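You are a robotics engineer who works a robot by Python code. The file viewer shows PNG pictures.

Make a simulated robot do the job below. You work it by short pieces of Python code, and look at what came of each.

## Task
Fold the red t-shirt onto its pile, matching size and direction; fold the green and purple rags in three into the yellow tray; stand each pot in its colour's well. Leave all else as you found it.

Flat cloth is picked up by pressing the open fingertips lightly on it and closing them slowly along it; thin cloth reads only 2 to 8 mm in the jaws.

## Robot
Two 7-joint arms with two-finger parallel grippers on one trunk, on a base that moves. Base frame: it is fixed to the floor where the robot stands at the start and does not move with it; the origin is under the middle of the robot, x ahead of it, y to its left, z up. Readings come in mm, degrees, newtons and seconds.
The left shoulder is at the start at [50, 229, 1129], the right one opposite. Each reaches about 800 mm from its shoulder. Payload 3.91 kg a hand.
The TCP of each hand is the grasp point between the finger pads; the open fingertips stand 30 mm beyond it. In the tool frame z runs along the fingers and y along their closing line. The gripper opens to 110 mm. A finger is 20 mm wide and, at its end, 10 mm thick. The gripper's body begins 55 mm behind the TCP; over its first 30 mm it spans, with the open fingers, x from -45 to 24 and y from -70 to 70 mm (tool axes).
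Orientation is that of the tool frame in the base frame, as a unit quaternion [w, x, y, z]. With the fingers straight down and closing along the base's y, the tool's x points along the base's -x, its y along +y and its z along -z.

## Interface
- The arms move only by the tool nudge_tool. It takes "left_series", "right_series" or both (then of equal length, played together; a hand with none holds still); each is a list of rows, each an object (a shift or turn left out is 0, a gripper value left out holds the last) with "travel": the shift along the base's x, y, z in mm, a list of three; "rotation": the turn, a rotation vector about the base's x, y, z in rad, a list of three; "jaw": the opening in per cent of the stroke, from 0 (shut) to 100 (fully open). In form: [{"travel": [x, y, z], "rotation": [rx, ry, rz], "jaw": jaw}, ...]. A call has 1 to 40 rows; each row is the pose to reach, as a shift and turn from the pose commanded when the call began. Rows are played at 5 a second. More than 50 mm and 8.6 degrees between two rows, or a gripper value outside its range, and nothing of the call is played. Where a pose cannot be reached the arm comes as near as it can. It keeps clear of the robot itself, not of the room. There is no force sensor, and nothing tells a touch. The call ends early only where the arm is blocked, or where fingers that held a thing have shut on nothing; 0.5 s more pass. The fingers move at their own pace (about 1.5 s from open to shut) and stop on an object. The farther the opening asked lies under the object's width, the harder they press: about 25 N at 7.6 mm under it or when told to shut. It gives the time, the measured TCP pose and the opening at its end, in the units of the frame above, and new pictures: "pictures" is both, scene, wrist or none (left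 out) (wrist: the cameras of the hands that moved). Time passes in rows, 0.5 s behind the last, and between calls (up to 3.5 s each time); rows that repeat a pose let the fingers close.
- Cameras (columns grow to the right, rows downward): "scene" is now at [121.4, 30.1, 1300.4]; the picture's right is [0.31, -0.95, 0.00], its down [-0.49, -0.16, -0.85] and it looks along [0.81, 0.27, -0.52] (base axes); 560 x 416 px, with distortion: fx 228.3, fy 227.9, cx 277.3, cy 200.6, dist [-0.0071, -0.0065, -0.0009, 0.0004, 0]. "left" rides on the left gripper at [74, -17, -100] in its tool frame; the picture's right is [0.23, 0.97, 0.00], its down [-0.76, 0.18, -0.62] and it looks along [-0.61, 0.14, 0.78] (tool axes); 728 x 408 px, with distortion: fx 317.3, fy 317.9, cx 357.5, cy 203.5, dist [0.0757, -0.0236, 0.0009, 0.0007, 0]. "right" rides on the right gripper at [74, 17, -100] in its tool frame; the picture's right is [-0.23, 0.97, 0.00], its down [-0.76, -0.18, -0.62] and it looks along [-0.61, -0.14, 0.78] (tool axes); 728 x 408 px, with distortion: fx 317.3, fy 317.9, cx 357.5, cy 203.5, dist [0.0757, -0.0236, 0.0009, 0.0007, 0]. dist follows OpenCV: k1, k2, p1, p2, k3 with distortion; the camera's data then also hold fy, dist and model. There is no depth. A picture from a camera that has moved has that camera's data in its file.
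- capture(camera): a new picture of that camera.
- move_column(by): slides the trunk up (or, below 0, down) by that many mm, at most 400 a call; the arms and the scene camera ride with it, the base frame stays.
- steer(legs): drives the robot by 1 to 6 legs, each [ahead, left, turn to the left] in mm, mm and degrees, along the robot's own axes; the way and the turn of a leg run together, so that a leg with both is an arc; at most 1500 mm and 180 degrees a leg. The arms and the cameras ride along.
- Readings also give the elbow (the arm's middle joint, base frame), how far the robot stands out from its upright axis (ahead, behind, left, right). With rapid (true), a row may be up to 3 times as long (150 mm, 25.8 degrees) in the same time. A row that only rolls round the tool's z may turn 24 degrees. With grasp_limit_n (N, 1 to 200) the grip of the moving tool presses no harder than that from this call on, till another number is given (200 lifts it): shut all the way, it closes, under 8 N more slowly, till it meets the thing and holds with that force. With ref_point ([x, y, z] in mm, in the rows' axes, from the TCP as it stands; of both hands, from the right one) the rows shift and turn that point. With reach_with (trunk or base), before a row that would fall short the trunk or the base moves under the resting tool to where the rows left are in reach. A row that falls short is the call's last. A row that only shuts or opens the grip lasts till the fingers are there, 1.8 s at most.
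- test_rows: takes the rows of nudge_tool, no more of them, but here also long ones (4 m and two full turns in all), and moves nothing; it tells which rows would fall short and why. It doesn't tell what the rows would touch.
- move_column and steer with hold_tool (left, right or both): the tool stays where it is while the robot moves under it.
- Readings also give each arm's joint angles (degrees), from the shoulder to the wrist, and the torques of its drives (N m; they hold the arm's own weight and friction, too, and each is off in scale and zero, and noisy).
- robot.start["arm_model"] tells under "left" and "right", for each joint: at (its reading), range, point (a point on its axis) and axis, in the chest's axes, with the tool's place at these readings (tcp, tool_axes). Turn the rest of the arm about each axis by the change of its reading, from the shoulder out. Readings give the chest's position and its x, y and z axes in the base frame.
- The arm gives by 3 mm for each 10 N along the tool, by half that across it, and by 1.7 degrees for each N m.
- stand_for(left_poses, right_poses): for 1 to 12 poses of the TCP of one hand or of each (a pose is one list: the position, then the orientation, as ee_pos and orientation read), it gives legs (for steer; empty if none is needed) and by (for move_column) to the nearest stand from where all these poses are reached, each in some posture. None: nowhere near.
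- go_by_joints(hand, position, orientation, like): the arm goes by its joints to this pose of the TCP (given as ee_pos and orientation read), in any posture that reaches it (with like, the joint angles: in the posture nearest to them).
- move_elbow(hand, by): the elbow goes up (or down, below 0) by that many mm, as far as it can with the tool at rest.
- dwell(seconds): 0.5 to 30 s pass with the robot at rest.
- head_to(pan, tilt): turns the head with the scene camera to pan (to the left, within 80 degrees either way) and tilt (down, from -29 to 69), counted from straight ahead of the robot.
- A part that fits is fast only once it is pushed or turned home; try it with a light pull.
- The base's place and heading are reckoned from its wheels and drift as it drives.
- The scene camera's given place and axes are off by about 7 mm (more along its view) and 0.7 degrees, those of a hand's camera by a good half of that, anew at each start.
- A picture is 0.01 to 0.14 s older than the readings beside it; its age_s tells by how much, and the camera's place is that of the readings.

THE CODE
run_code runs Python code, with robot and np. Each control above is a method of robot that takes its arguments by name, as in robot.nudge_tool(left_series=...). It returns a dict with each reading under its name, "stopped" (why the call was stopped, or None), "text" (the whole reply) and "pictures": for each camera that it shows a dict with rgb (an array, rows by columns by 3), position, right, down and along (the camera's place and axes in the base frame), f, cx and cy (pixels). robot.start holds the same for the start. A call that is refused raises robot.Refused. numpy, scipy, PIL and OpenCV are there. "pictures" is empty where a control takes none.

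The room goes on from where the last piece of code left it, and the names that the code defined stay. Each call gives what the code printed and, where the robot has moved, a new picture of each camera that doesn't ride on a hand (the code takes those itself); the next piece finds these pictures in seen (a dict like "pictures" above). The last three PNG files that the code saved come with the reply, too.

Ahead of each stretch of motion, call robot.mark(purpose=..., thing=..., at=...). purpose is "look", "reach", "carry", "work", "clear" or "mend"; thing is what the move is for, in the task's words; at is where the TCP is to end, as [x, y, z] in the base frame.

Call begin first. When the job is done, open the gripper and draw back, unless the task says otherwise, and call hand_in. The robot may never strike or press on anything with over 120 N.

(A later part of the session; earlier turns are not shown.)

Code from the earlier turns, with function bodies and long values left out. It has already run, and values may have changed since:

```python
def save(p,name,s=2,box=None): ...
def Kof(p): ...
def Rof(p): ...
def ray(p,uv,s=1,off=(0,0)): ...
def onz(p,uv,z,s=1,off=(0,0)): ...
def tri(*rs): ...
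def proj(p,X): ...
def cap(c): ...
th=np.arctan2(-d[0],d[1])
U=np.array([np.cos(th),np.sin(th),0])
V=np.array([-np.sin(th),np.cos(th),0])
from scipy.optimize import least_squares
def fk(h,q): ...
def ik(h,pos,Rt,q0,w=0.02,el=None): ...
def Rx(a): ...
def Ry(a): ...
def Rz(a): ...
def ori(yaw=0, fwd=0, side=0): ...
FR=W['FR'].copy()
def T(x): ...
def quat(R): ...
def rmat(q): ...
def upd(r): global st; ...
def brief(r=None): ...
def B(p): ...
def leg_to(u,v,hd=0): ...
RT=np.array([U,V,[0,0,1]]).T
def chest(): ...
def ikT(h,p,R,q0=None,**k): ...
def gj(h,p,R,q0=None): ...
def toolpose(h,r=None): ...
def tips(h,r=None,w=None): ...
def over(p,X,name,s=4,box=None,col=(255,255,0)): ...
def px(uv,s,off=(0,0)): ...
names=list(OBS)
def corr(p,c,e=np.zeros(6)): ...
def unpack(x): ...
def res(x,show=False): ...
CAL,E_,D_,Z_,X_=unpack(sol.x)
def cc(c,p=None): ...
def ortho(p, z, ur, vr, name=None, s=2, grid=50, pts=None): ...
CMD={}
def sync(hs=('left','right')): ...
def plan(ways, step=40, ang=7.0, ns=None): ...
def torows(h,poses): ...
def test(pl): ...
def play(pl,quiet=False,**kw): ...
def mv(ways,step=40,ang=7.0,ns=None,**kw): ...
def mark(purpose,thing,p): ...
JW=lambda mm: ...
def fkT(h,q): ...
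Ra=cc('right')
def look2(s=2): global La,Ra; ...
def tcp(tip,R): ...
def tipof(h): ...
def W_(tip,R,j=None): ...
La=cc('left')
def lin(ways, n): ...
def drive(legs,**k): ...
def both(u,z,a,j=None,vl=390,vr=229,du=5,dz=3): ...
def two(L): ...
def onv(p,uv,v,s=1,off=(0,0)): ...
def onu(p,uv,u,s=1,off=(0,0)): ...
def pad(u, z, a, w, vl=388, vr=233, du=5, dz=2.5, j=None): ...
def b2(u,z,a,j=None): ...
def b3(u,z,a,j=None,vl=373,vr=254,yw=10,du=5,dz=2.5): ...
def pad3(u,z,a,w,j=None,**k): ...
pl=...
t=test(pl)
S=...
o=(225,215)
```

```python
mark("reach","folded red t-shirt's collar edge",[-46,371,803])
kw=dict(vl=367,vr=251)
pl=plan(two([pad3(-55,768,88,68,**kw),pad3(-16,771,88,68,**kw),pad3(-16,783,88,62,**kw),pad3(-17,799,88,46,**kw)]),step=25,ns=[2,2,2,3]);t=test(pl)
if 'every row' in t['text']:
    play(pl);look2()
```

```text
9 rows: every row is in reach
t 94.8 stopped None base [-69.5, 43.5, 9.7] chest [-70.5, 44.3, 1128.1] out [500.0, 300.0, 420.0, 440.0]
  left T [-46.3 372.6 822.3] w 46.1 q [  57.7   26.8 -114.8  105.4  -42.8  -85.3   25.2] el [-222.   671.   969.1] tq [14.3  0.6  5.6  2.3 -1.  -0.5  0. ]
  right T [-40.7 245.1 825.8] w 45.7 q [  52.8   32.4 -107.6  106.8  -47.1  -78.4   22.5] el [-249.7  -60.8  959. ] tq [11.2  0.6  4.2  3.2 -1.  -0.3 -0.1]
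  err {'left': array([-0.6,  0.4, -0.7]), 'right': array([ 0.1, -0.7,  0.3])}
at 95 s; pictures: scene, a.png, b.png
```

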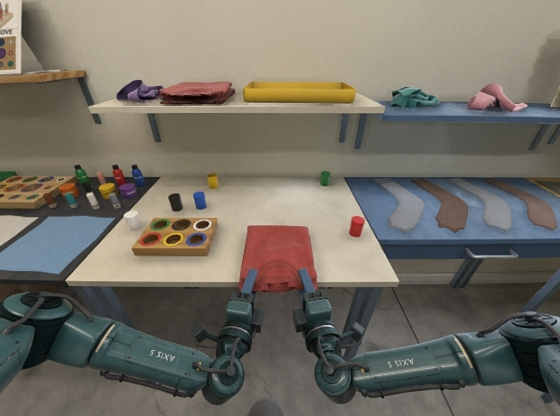

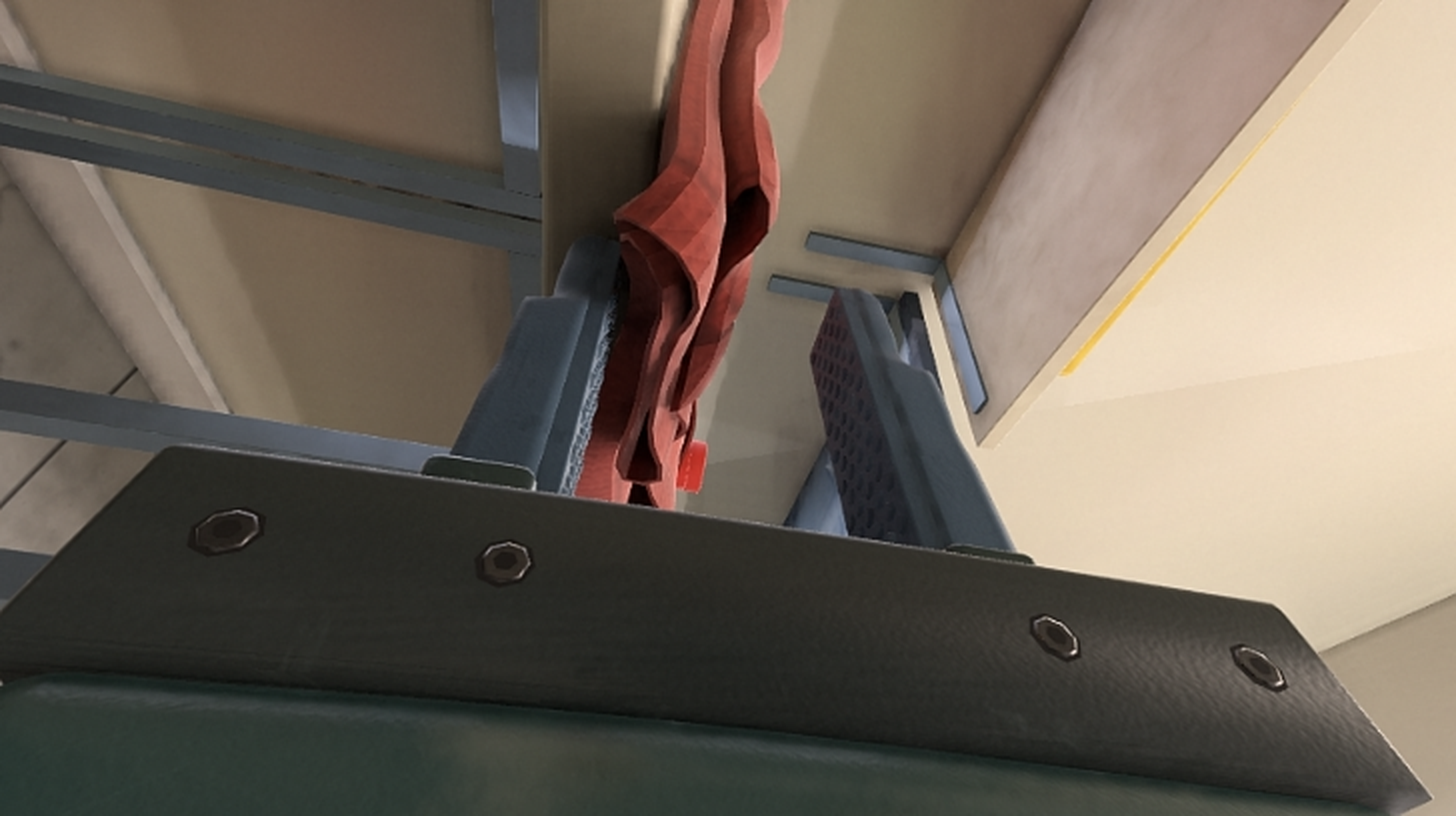

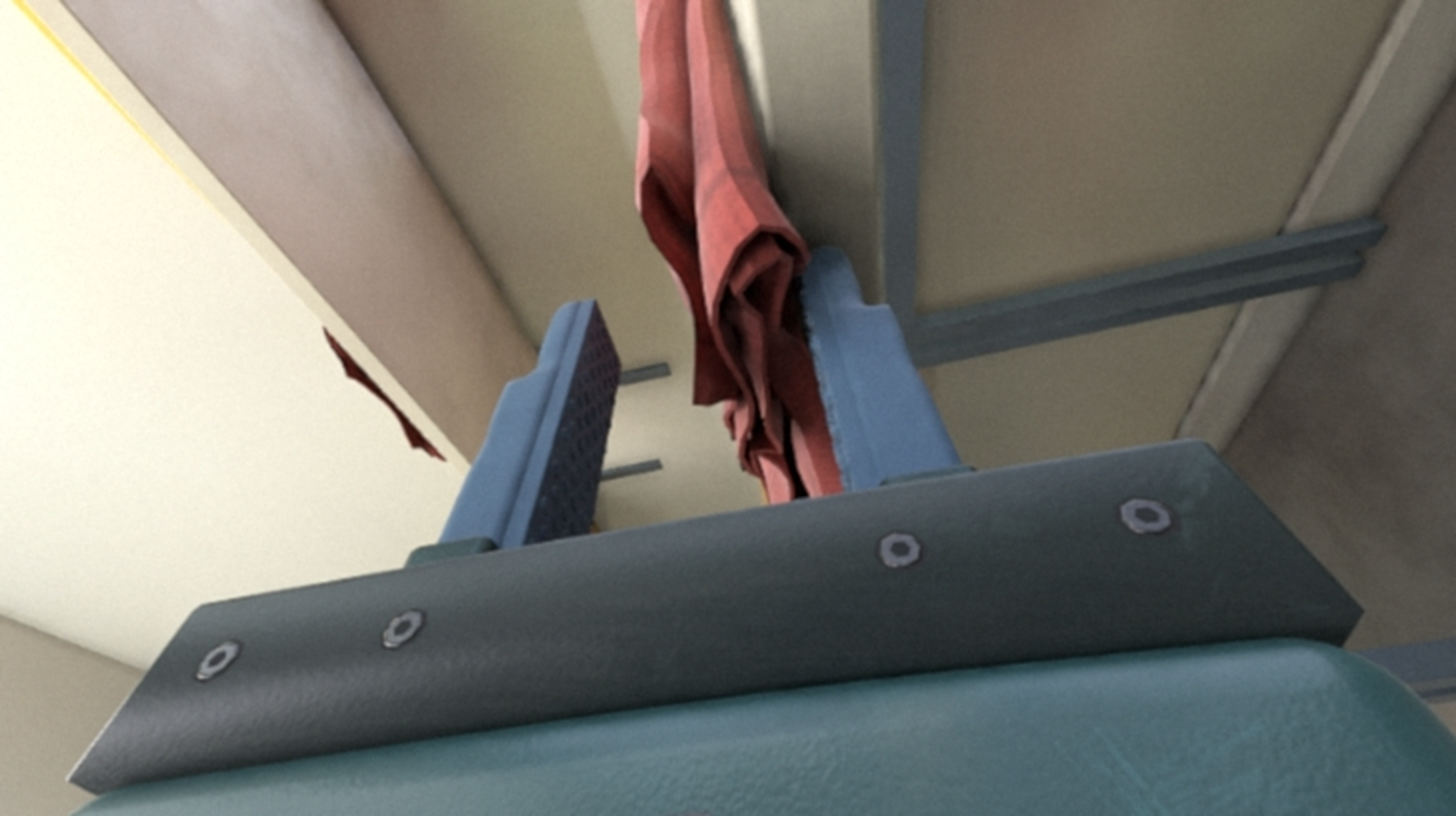

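```python
mark("work","grip the folded red t-shirt",[-45,372,805])
play(lin(two([b3(-15,804,88,0,**kw),b3(-15,804,88,0,**kw)]),[6,1]));look2();S=cc('scene');save(S,'c.png',10,(225,215,330,305))
```

```text
t 96.5 stopped None base [-69.6, 43.5, 9.7] chest [-70.8, 44.2, 1128.5] out [500.0, 300.0, 410.0, 440.0]
  left T [-44.9 372.4 805.5] w 8.6 q [  56.7   25.4 -116.2  101.7  -43.9  -85.1   28. ] el [-222.2  664.   963.1] tq [12.  -0.3  4.4  1.7 -0.5 -0.3  0.1]
  right T [-39.8 245.4 808.4] w 6.8 q [  51.1   31.2 -108.   103.1  -48.9  -77.8   24.3] el [-252.5  -54.1  951.1] tq [10.   0.3  3.5  2.8 -0.7 -0.2 -0.1]
  err {'left': array([-0.4,  0.2,  0.5]), 'right': array([-0.3, -0.4,  0.9])}
at 97 s; pictures: scene, a.png, b.png, c.png
```

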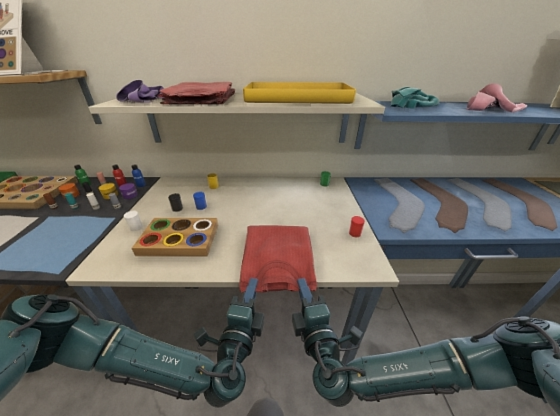

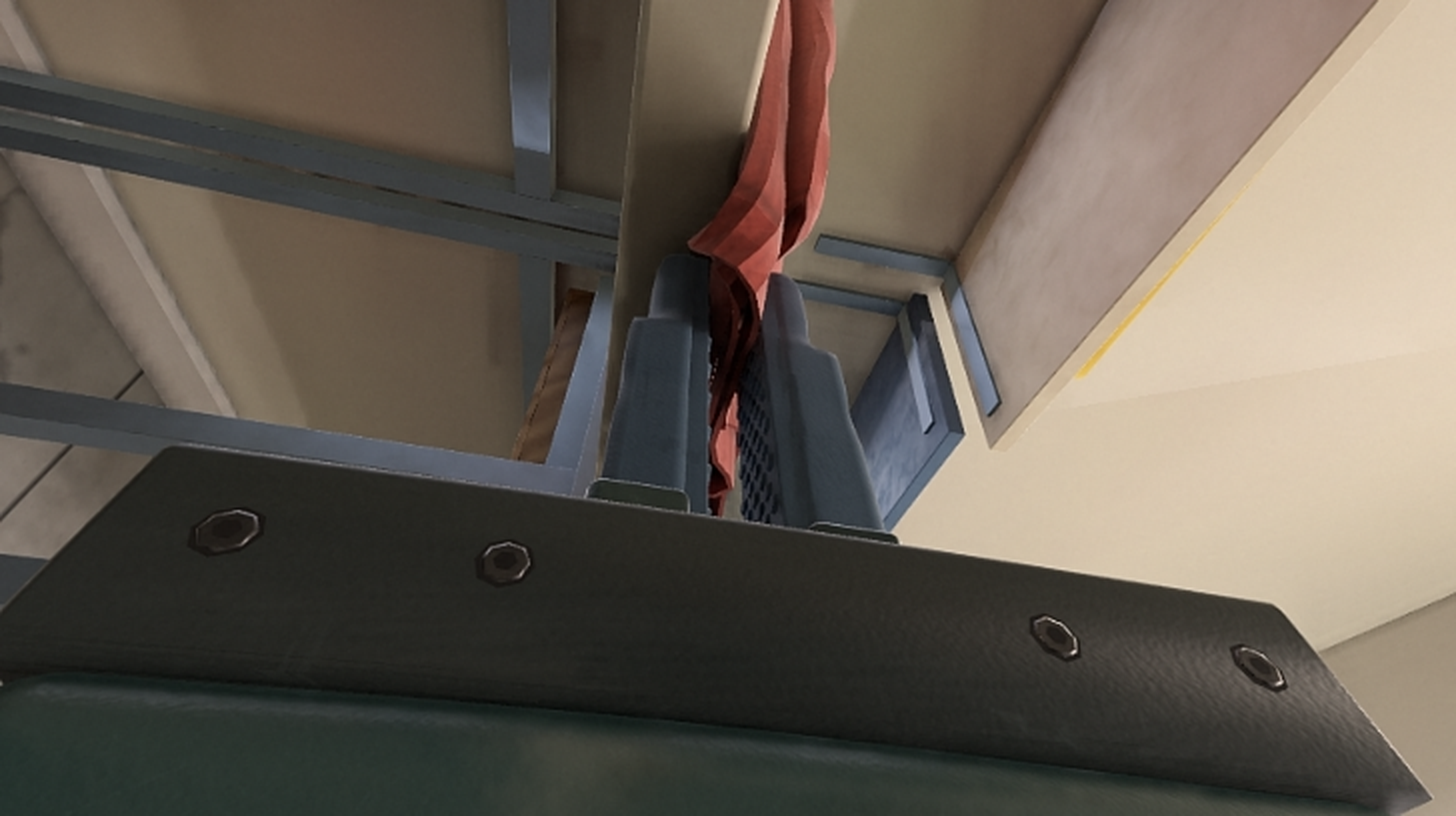

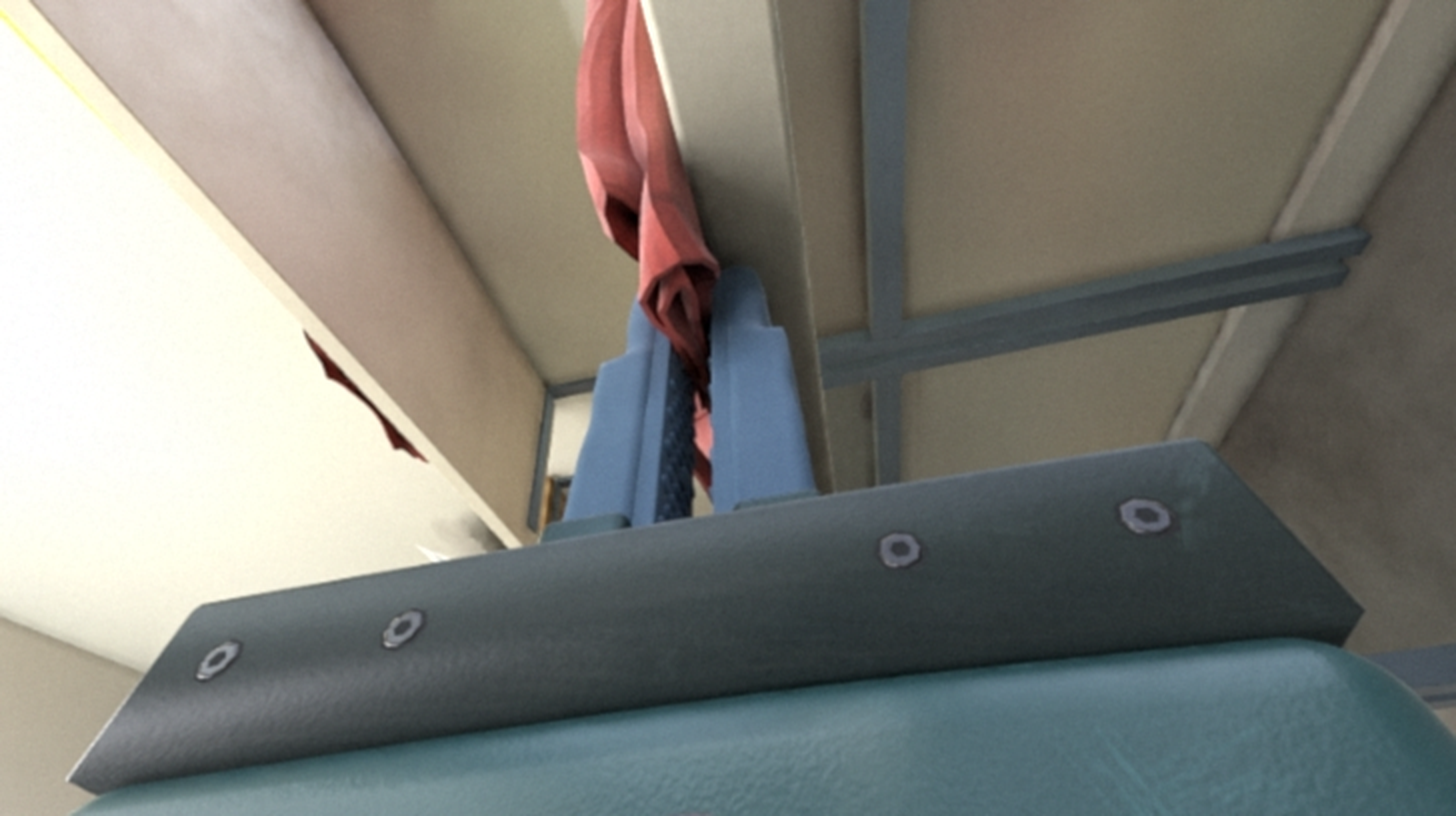

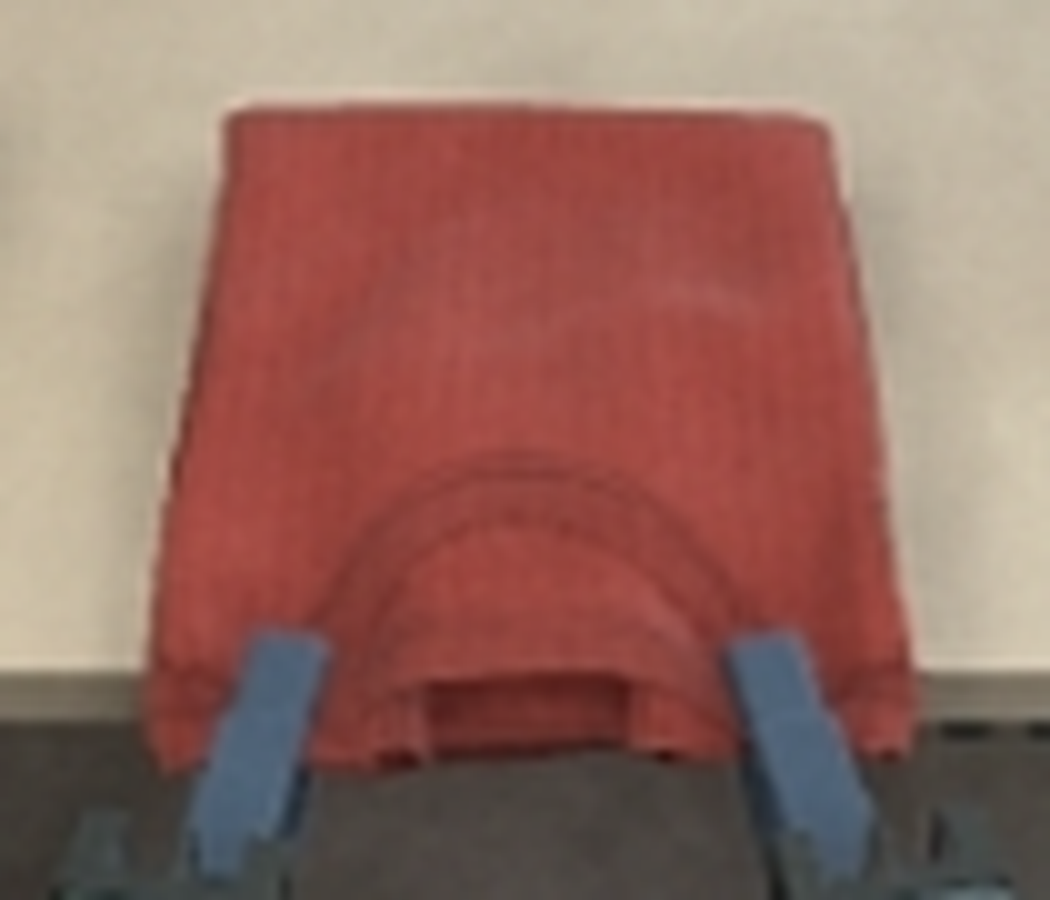

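```python
Rl0=CMD['left'][1].copy();Rr0=CMD['right'][1].copy()
def b4(u,z,d,vc=309,yaw=0,j=None):
    Y=Rz(yaw);c=np.array([u,vc,z])
    return W_(c+Y@[0,58,0],Y@Ry(d)@Rl0,j),W_(c+Y@[5,-58,2.5],Y@Ry(d)@Rr0,j)
mark("carry","folded red t-shirt to its pile",[330,625,1215])
pl=plan(two([b4(-12,850,8),b4(25,930,22),b4(85,1010,32),b4(125,1075,35)]),step=35);t=test(pl)
if 'every row' in t['text']:
    play(pl);look2();S=cc('scene');save(S,'c.png',4,(150,100,410,330))
```

```text
12 rows: every row is in reach
t 99.5 stopped None base [-69.6, 43.5, 9.7] chest [-70.6, 44.1, 1128.8] out [650.0, 300.0, 420.0, 430.0]
  left T [ 101.1  372.3 1092.1] w 8.3 q [ 96.8  27.8 -85.2  95.2  50.7 -68.2 -20.4] el [-176.7  674.  1164.2] tq [19.9  0.4  8.  -0.4 -0.8  0.4  0.1]
  right T [ 106.3  245.8 1095.1] w 6.7 q [ 93.5  29.6 -80.5  94.8  50.3 -68.6 -25.5] el [-184.   -47.  1148.9] tq [16.5  0.3  6.5 -0.2 -0.6  0.4 -0.2]
  err {'left': array([-0.3,  0.1, -0.7]), 'right': array([-0.1, -0. , -0.2])}
at 101 s; pictures: scene, a.png, b.png, c.png
```

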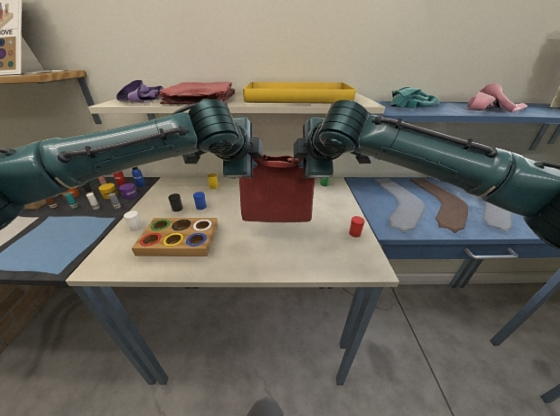

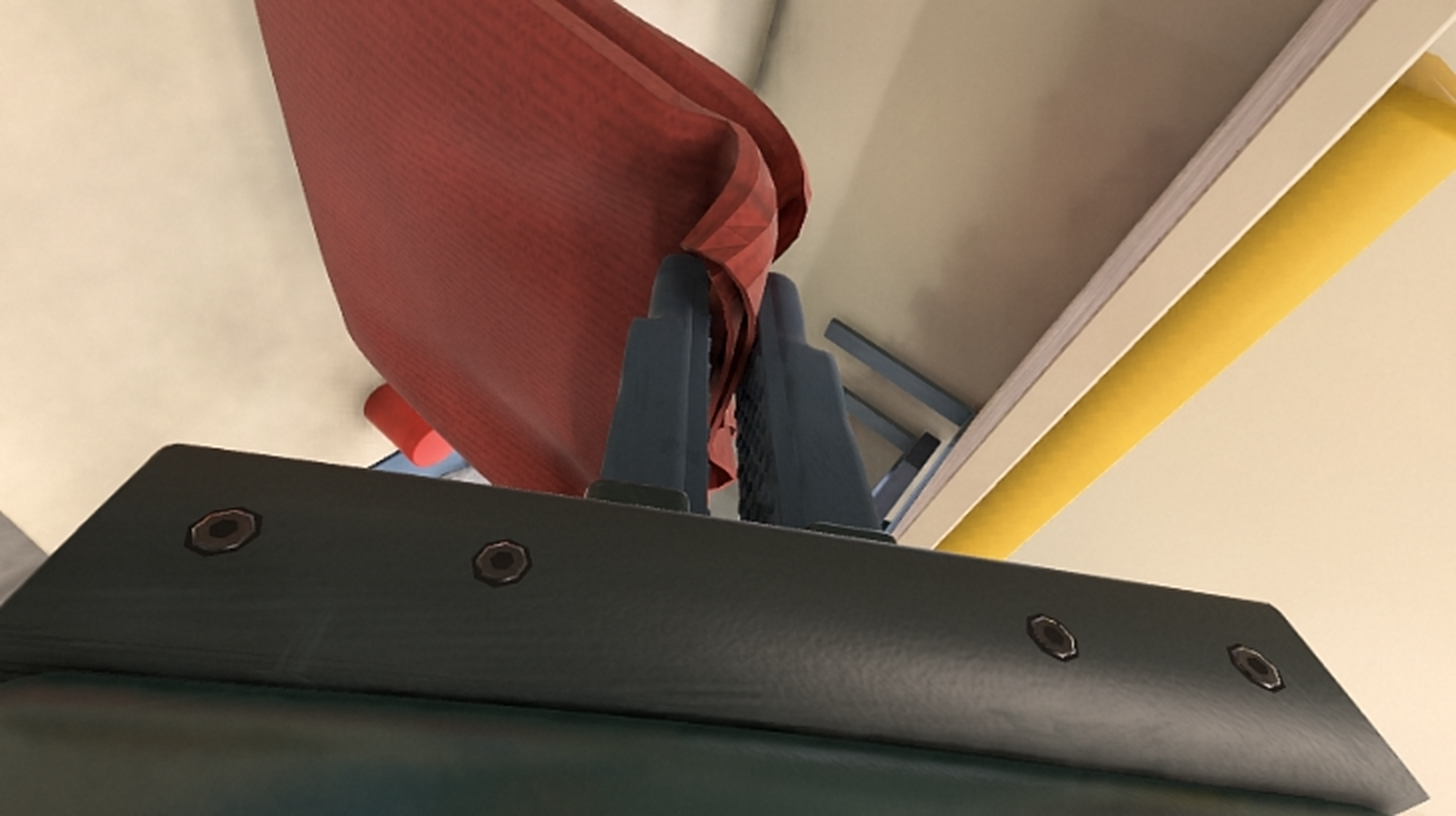

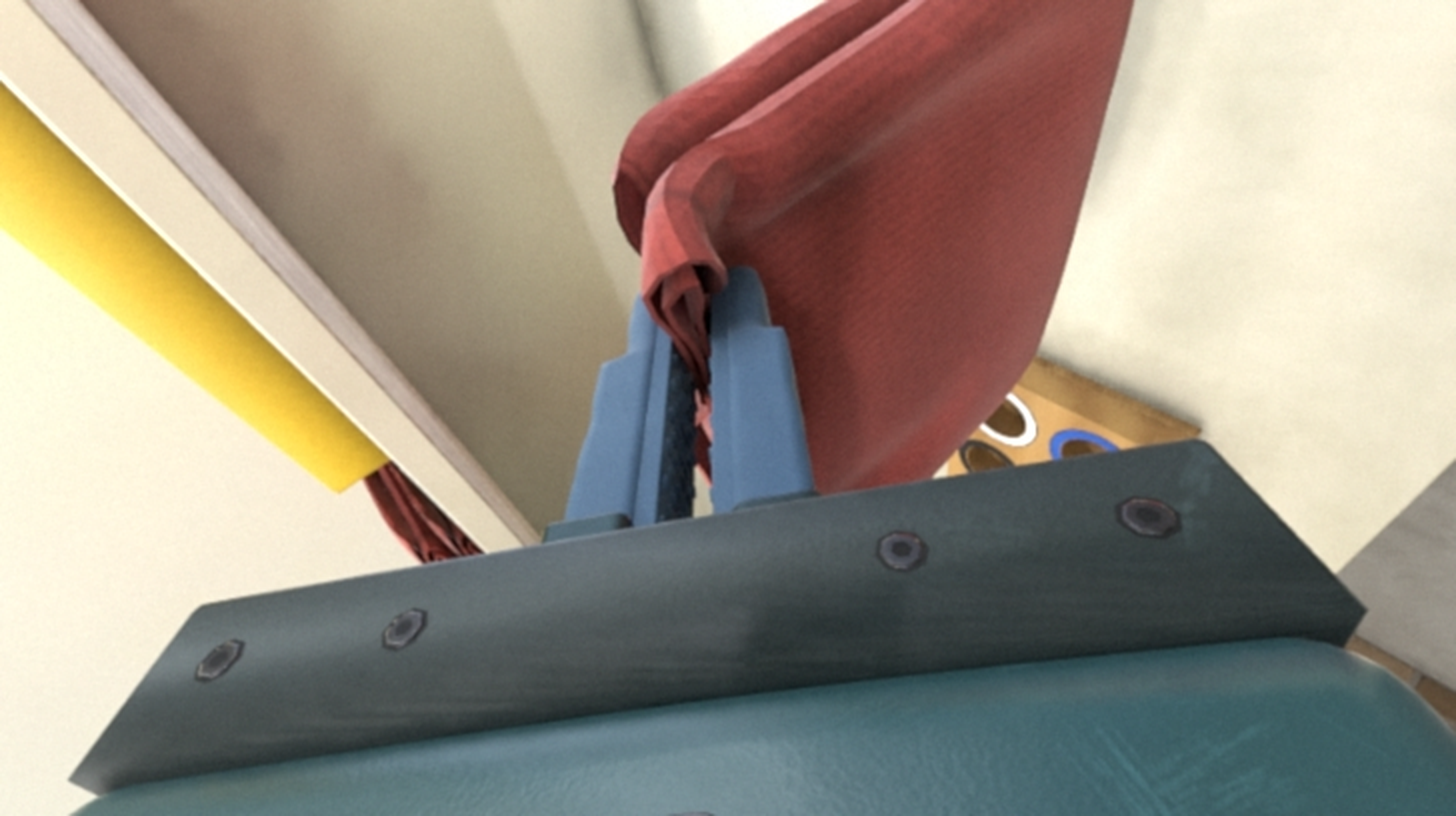

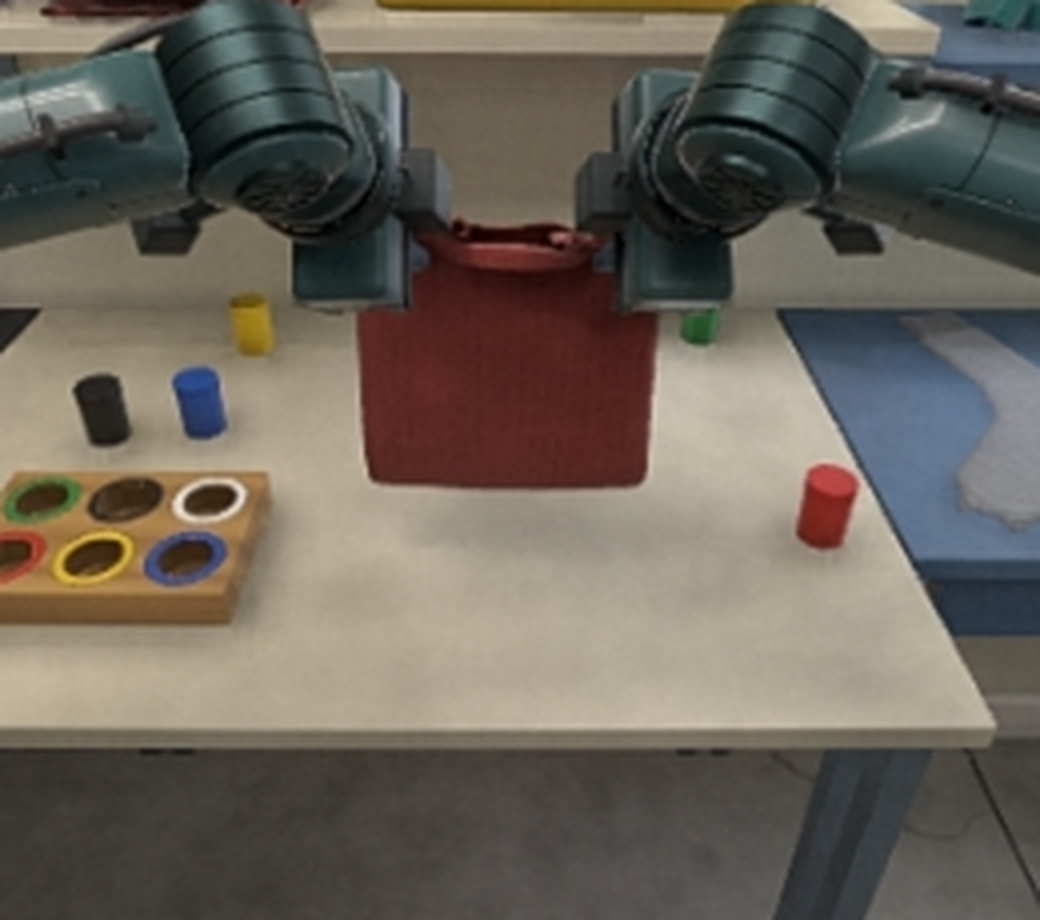

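```python
print(tri(ray(La,(350,335),2),ray(S,(645,484),4,(150,100)))[1],T(tri(ray(La,(350,335),2),ray(S,(645,484),4,(150,100)))[0]))
def column(by,**k):
    r=upd(robot.move_column(by=by,**k));sync();brief();return r
column(150)
pl=plan(two([b4(135,1455,30)]),step=42);t=test(pl)
if 'every row' in t['text']:
    play(pl)
    drive([leg_to(-215,572)]);look2();S=cc('scene');save(S,'c.png',3)
```

```text
[1.7, 1.7] [123.4 217.7 894.4]
t 103.1 stopped None base [-69.5, 43.5, 9.7] chest [-70.3, 44.2, 1278.6] out [650.0, 300.0, 420.0, 430.0]
  left T [ 101.5  371.8 1240.6] w 8.3 q [ 97.   27.8 -85.7  95.3  50.6 -67.8 -20. ] el [-176.7  674.1 1314.1] tq [20.4  0.2  8.1 -1.1 -0.6  0.3 -0. ]
  right T [ 106.6  245.8 1243.9] w 6.7 q [ 93.7  29.7 -80.8  94.8  50.3 -68.4 -25.2] el [-184.3  -47.  1300. ] tq [16.6 -0.4  6.3 -0.3 -0.6  0.4 -0.2]
6 rows: every row is in reach
t 105.0 stopped None base [-69.6, 43.5, 9.7] chest [-70.6, 44.2, 1279.1] out [660.0, 300.0, 370.0, 380.0]
  left T [ 109.2  372.1 1472.5] w 8.3 q [117.1  17.3 -75.3  69.4  67.5 -76.8 -41.4] el [-192.3  620.8 1421. ] tq [20.2  0.1  6.3 -1.4 -0.7  0.8 -0. ]
  right T [ 114.3  245.7 1473.8] w 6.7 q [114.7  18.7 -71.4  69.1  66.  -77.4 -45.2] el [-192.6    8.1 1409.9] tq [16.2 -0.1  4.7 -1.  -0.7  0.8 -0.1]
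  err {'left': array([-0.7, -0.1,  1.8]), 'right': array([-0.7, -0.1,  0.6])}
t 108.3 stopped None base [176.2, 346.1, 9.9] chest [174.0, 341.1, 1279.4] out [660.0, 300.0, 380.0, 380.0]
  left T [ 402.5  625.5 1472.3] w 8.3 q [117.   17.4 -75.3  69.5  67.3 -76.7 -41.3] el [  99.5  872.3 1421.1] tq [19.6  0.4  6.1 -1.3 -0.6  0.7 -0. ]
  right T [ 408.1  498.6 1474.3] w 6.7 q [114.7  18.7 -71.4  69.2  65.9 -77.3 -45. ] el [ 102.4  259.1 1409.9] tq [16.   0.7  4.6 -0.7 -0.6  0.7 -0.1]
  base T [-213.8  574.1    0. ] -0.2743509195028011
at 109 s; pictures: scene, a.png, b.png, c.png
```

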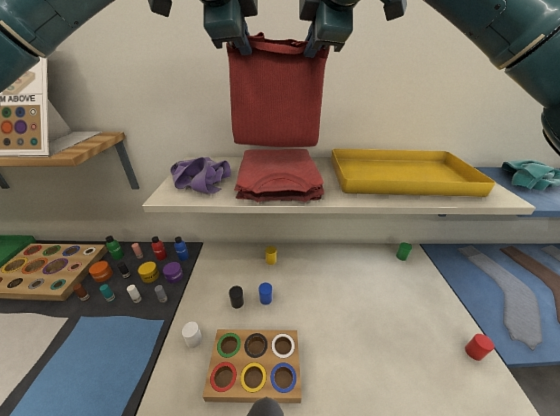

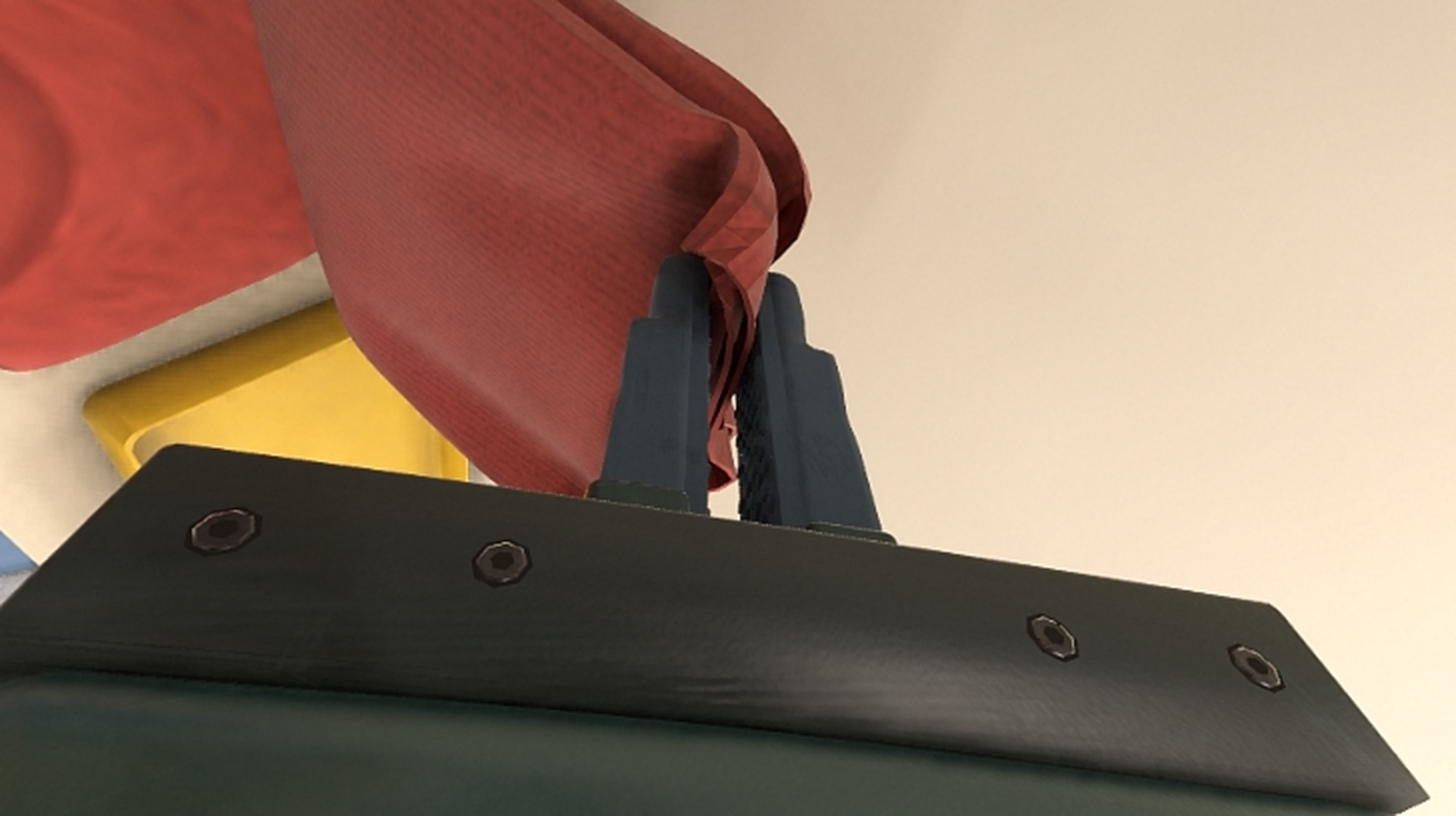

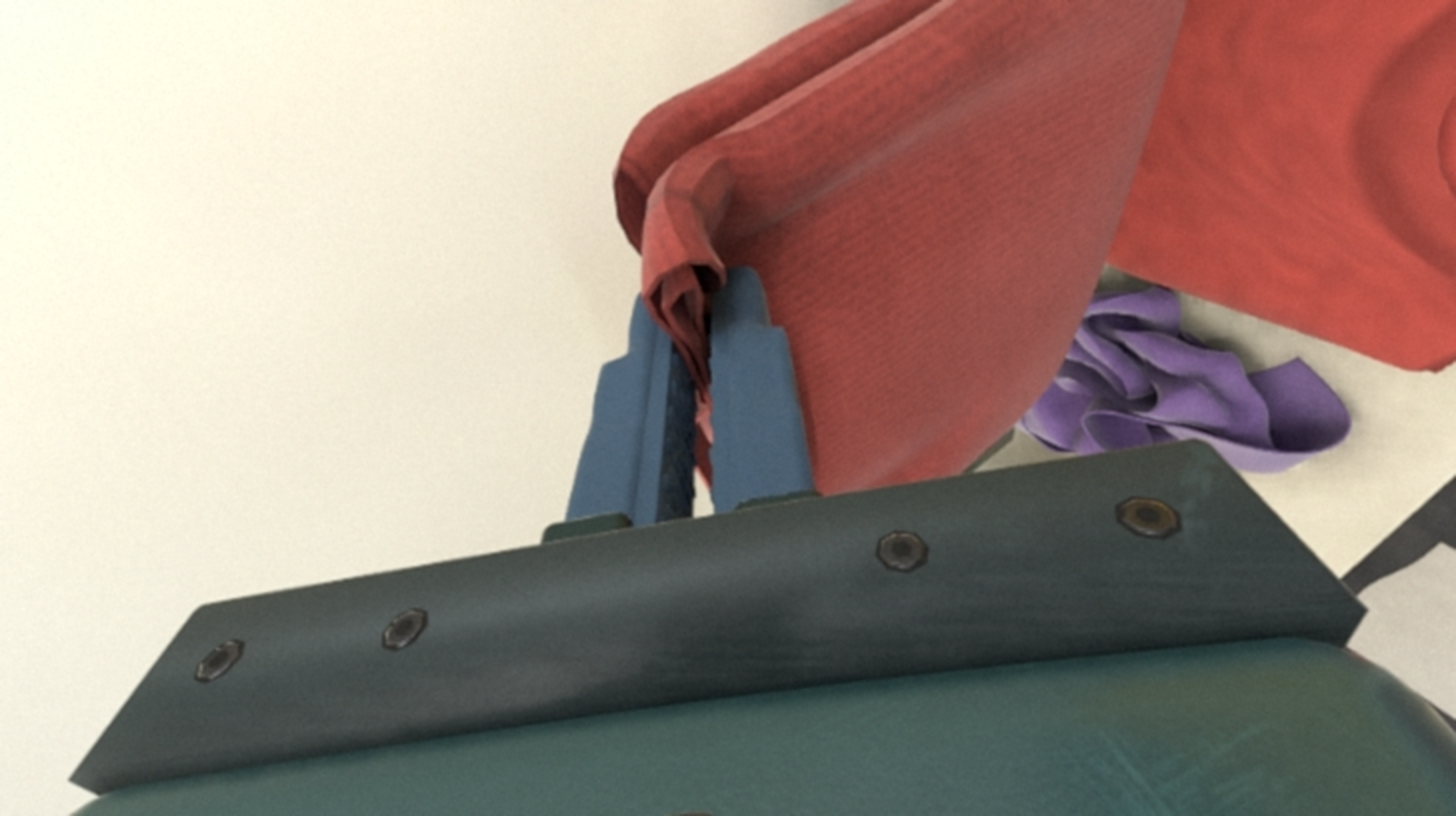

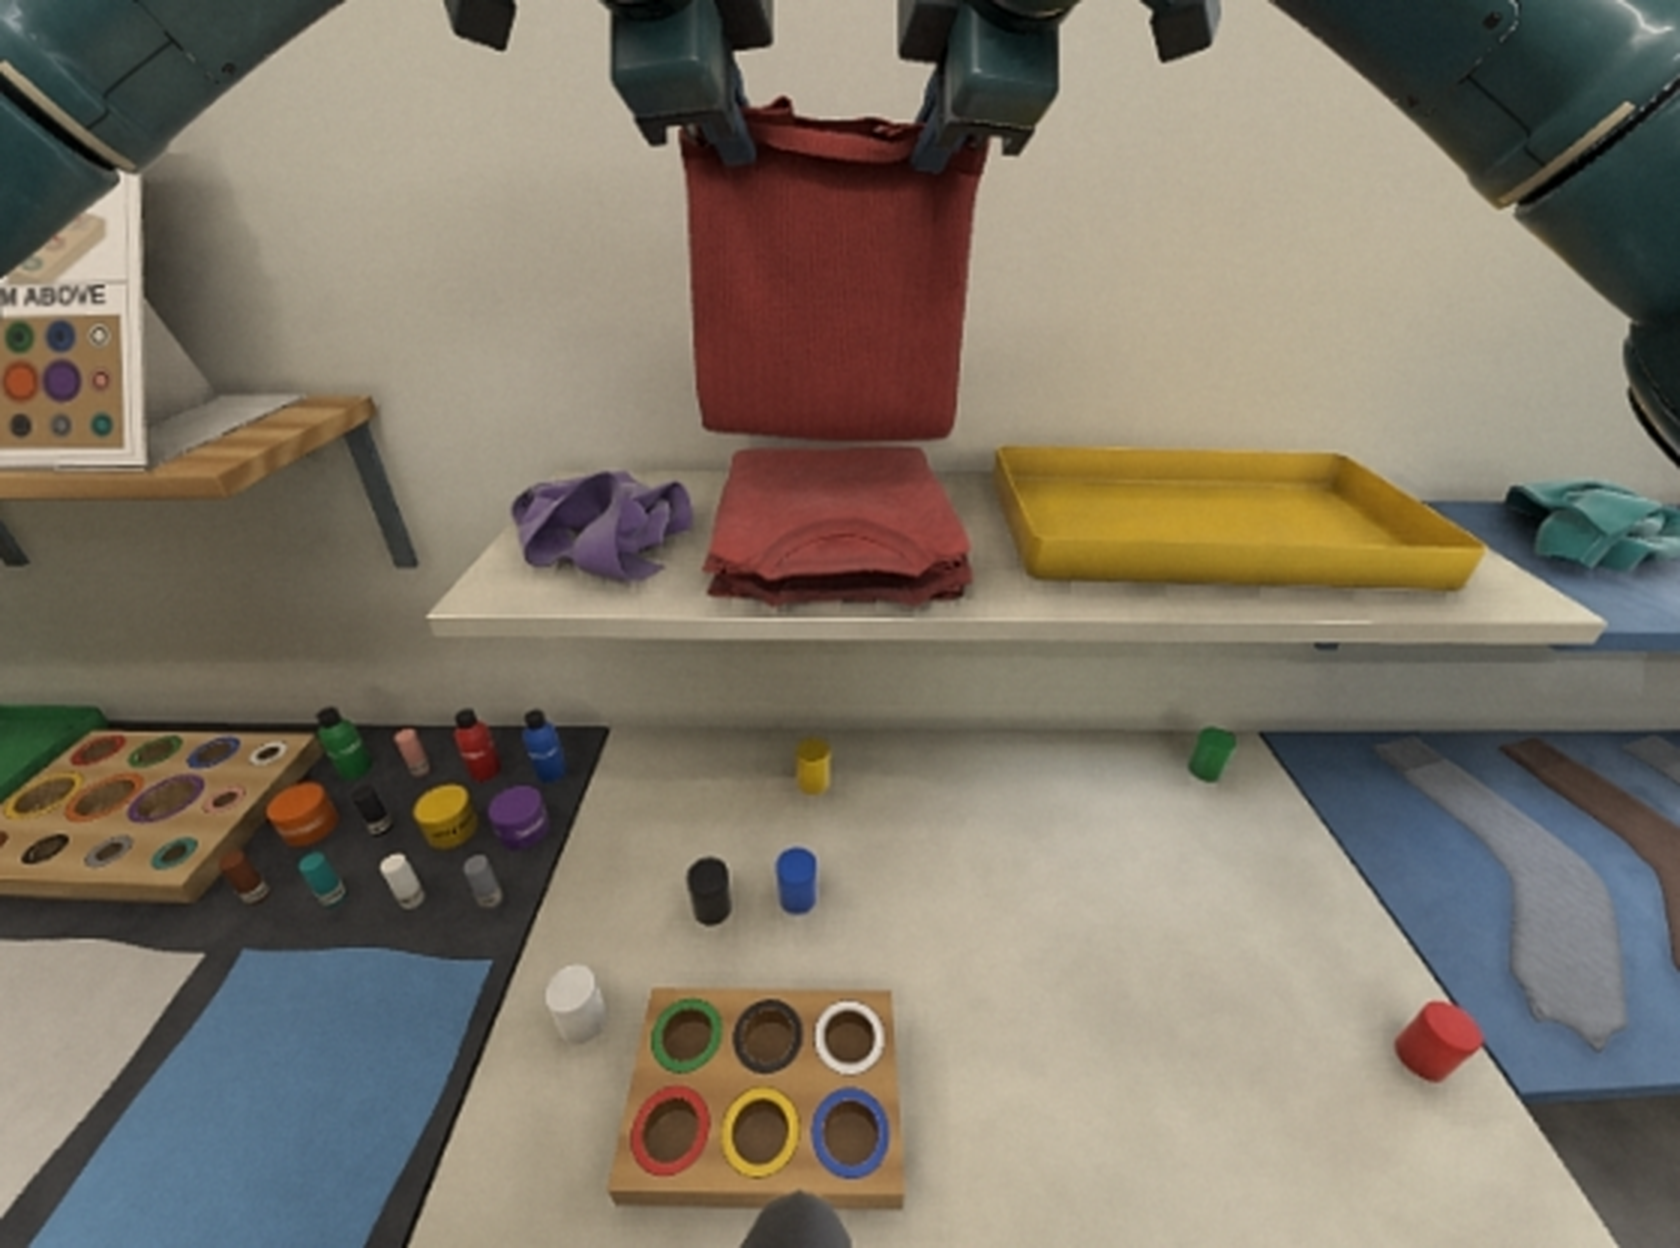

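```python
LM={n:T(X_[n]) for n in names}
def relocate(p,obs,s=1,off=(0,0),apply=True):
    global FR,U,V,RT,th
    def f(x):
        out=[]
        for n,uv in obs.items():
            Y=Rz(x[2])@LM[n]+[x[0],x[1],0]
            out+=list(proj(p,B(Y))[0]-px(uv,s,off))
        return np.array(out+[x[2]*0.5])
    sl=least_squares(f,np.zeros(3));x=sl.x
    print('shift',np.round(x,2).tolist(),'res',sl.fun)
    if apply:
        old={h:(B(CMD[h][0]),RT@CMD[h][1]) for h in CMD}
        FR=B([x[0],x[1],0]);th=th+np.radians(x[2]);U=np.array([np.cos(th),np.sin(th),0]);V=np.array([-np.sin(th),np.cos(th),0]);RT=np.array([U,V,[0,0,1]]).T
        for h in CMD: CMD[h][0]=T(old[h][0]);CMD[h][1]=RT.T@old[h][1]
relocate(S,dict(w_green=(687,1036),w_black=(768,1037),w_white=(849,1038),w_red=(671,1130),w_yellow=(760,1131),w_blue=(850,1132),s_FL=(429,617),s_FR=(1606,623),t_BL=(610,729),y_BL=(999,449),y_BR=(1342,455),y_FR=(1482,548)),3)
print(tipof('left'),tipof('right'))
Sp=S
ortho(S,1203,(290,600),(430,720),'a.png',3)
for nm,p,a,b in [('bottom R',La,(350,335),(952,432)),('bottom L',Ra,(1040,385),(703,427))]:
    X,e=tri(ray(p,a,2),ray(S,b,3));print(nm,T(X),e)
```

```text
shift [-6.5, -0.69, -0.66] res [-0.  -0.1 -0.  -0.1 -0.1 -0.2 -0.4  0.5 -0.2  0.6 -0.4  0.1  0.9 -0.1 -0.  -0.4  0.1 -0.4 -0.  -0.2 -1.  -0.4  1.  -0.6 -0.3]
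[ 426.9  626.1 1456.5] [ 433.7  509.8 1458.6]
bottom R [ 445.3  473.1 1265. ] [3.5, 3.5]
bottom L [ 446.9  683.8 1273.8] [10.9, 10.9]
at 109 s; pictures: a.png
```

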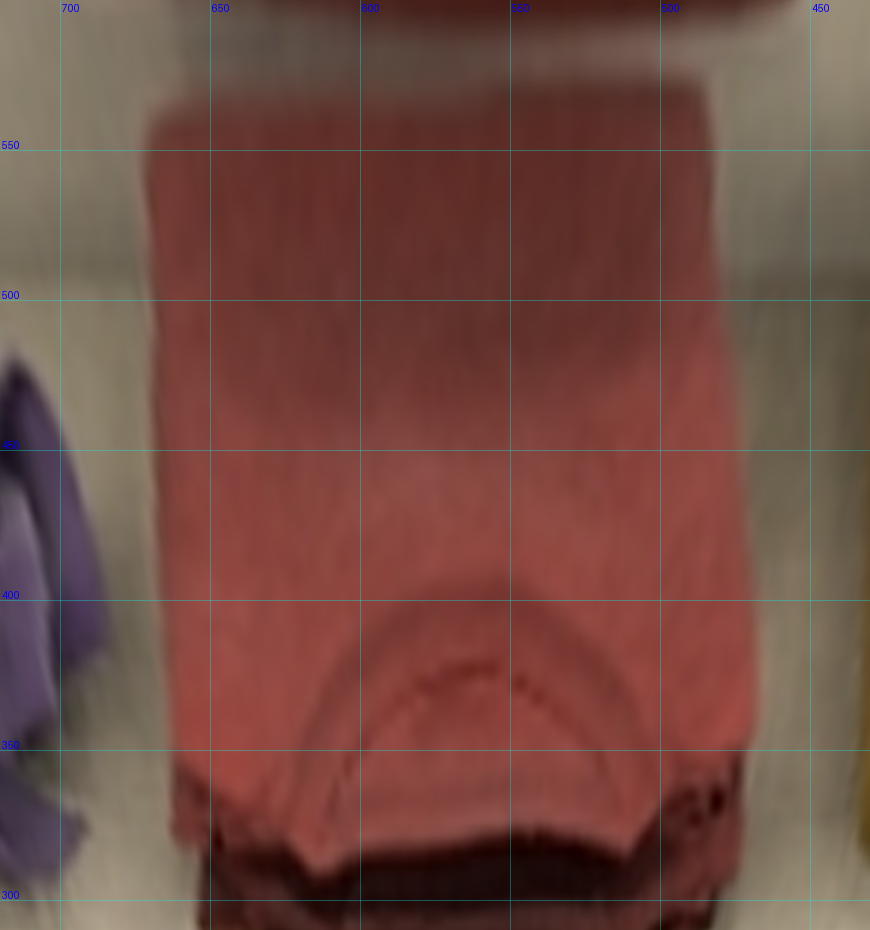

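```python
print(onu(S,(703,420),442,3),onu(S,(955,420),442,3))
def b5(u,z,d,j=None): return b4(u,z,d,562+(u-353)*np.tan(np.radians(3)),3,j)
pl=plan(two([b5(500,1440,28),b5(535,1412,28),b5(533,1398,28),b5(515,1386,27),b5(470,1357,26),b5(420,1312,24),b5(382,1266,22),b5(362,1236,20)]),step=25);t=test(pl)
if 'every row' in t['text']:
    play(pl);look2();S=cc('scene');save(S,'c.png',6,(170,110,390,240))
```

```text
[ 442.   676.2 1271.9] [ 442.   474.4 1273.2]
19 rows: every row is in reach
t 113.8 stopped None base [176.3, 346.3, 9.9] chest [173.9, 341.1, 1279.6] out [590.0, 300.0, 430.0, 460.0]
  left T [ 329.7  623.5 1247.4] w 8.3 q [ 96.   31.  -89.1 115.4  29.1 -77.8  -2.9] el [ 103.6  942.8 1308.9] tq [16.9  0.3  7.7 -0.7 -0.9  0.1  0. ]
  right T [ 341.5  497.7 1249.7] w 6.5 q [ 89.4  37.8 -81.4 116.1  29.6 -70.6 -13.3] el [  94.3  167.6 1279.9] tq [13.6  0.5  6.3  0.3 -0.8  0.4 -0.1]
  err {'left': array([-1.6, -0.7,  0.3]), 'right': array([-1.5, -0.5,  0.1])}
at 114 s; pictures: scene, a.png, b.png, c.png
```

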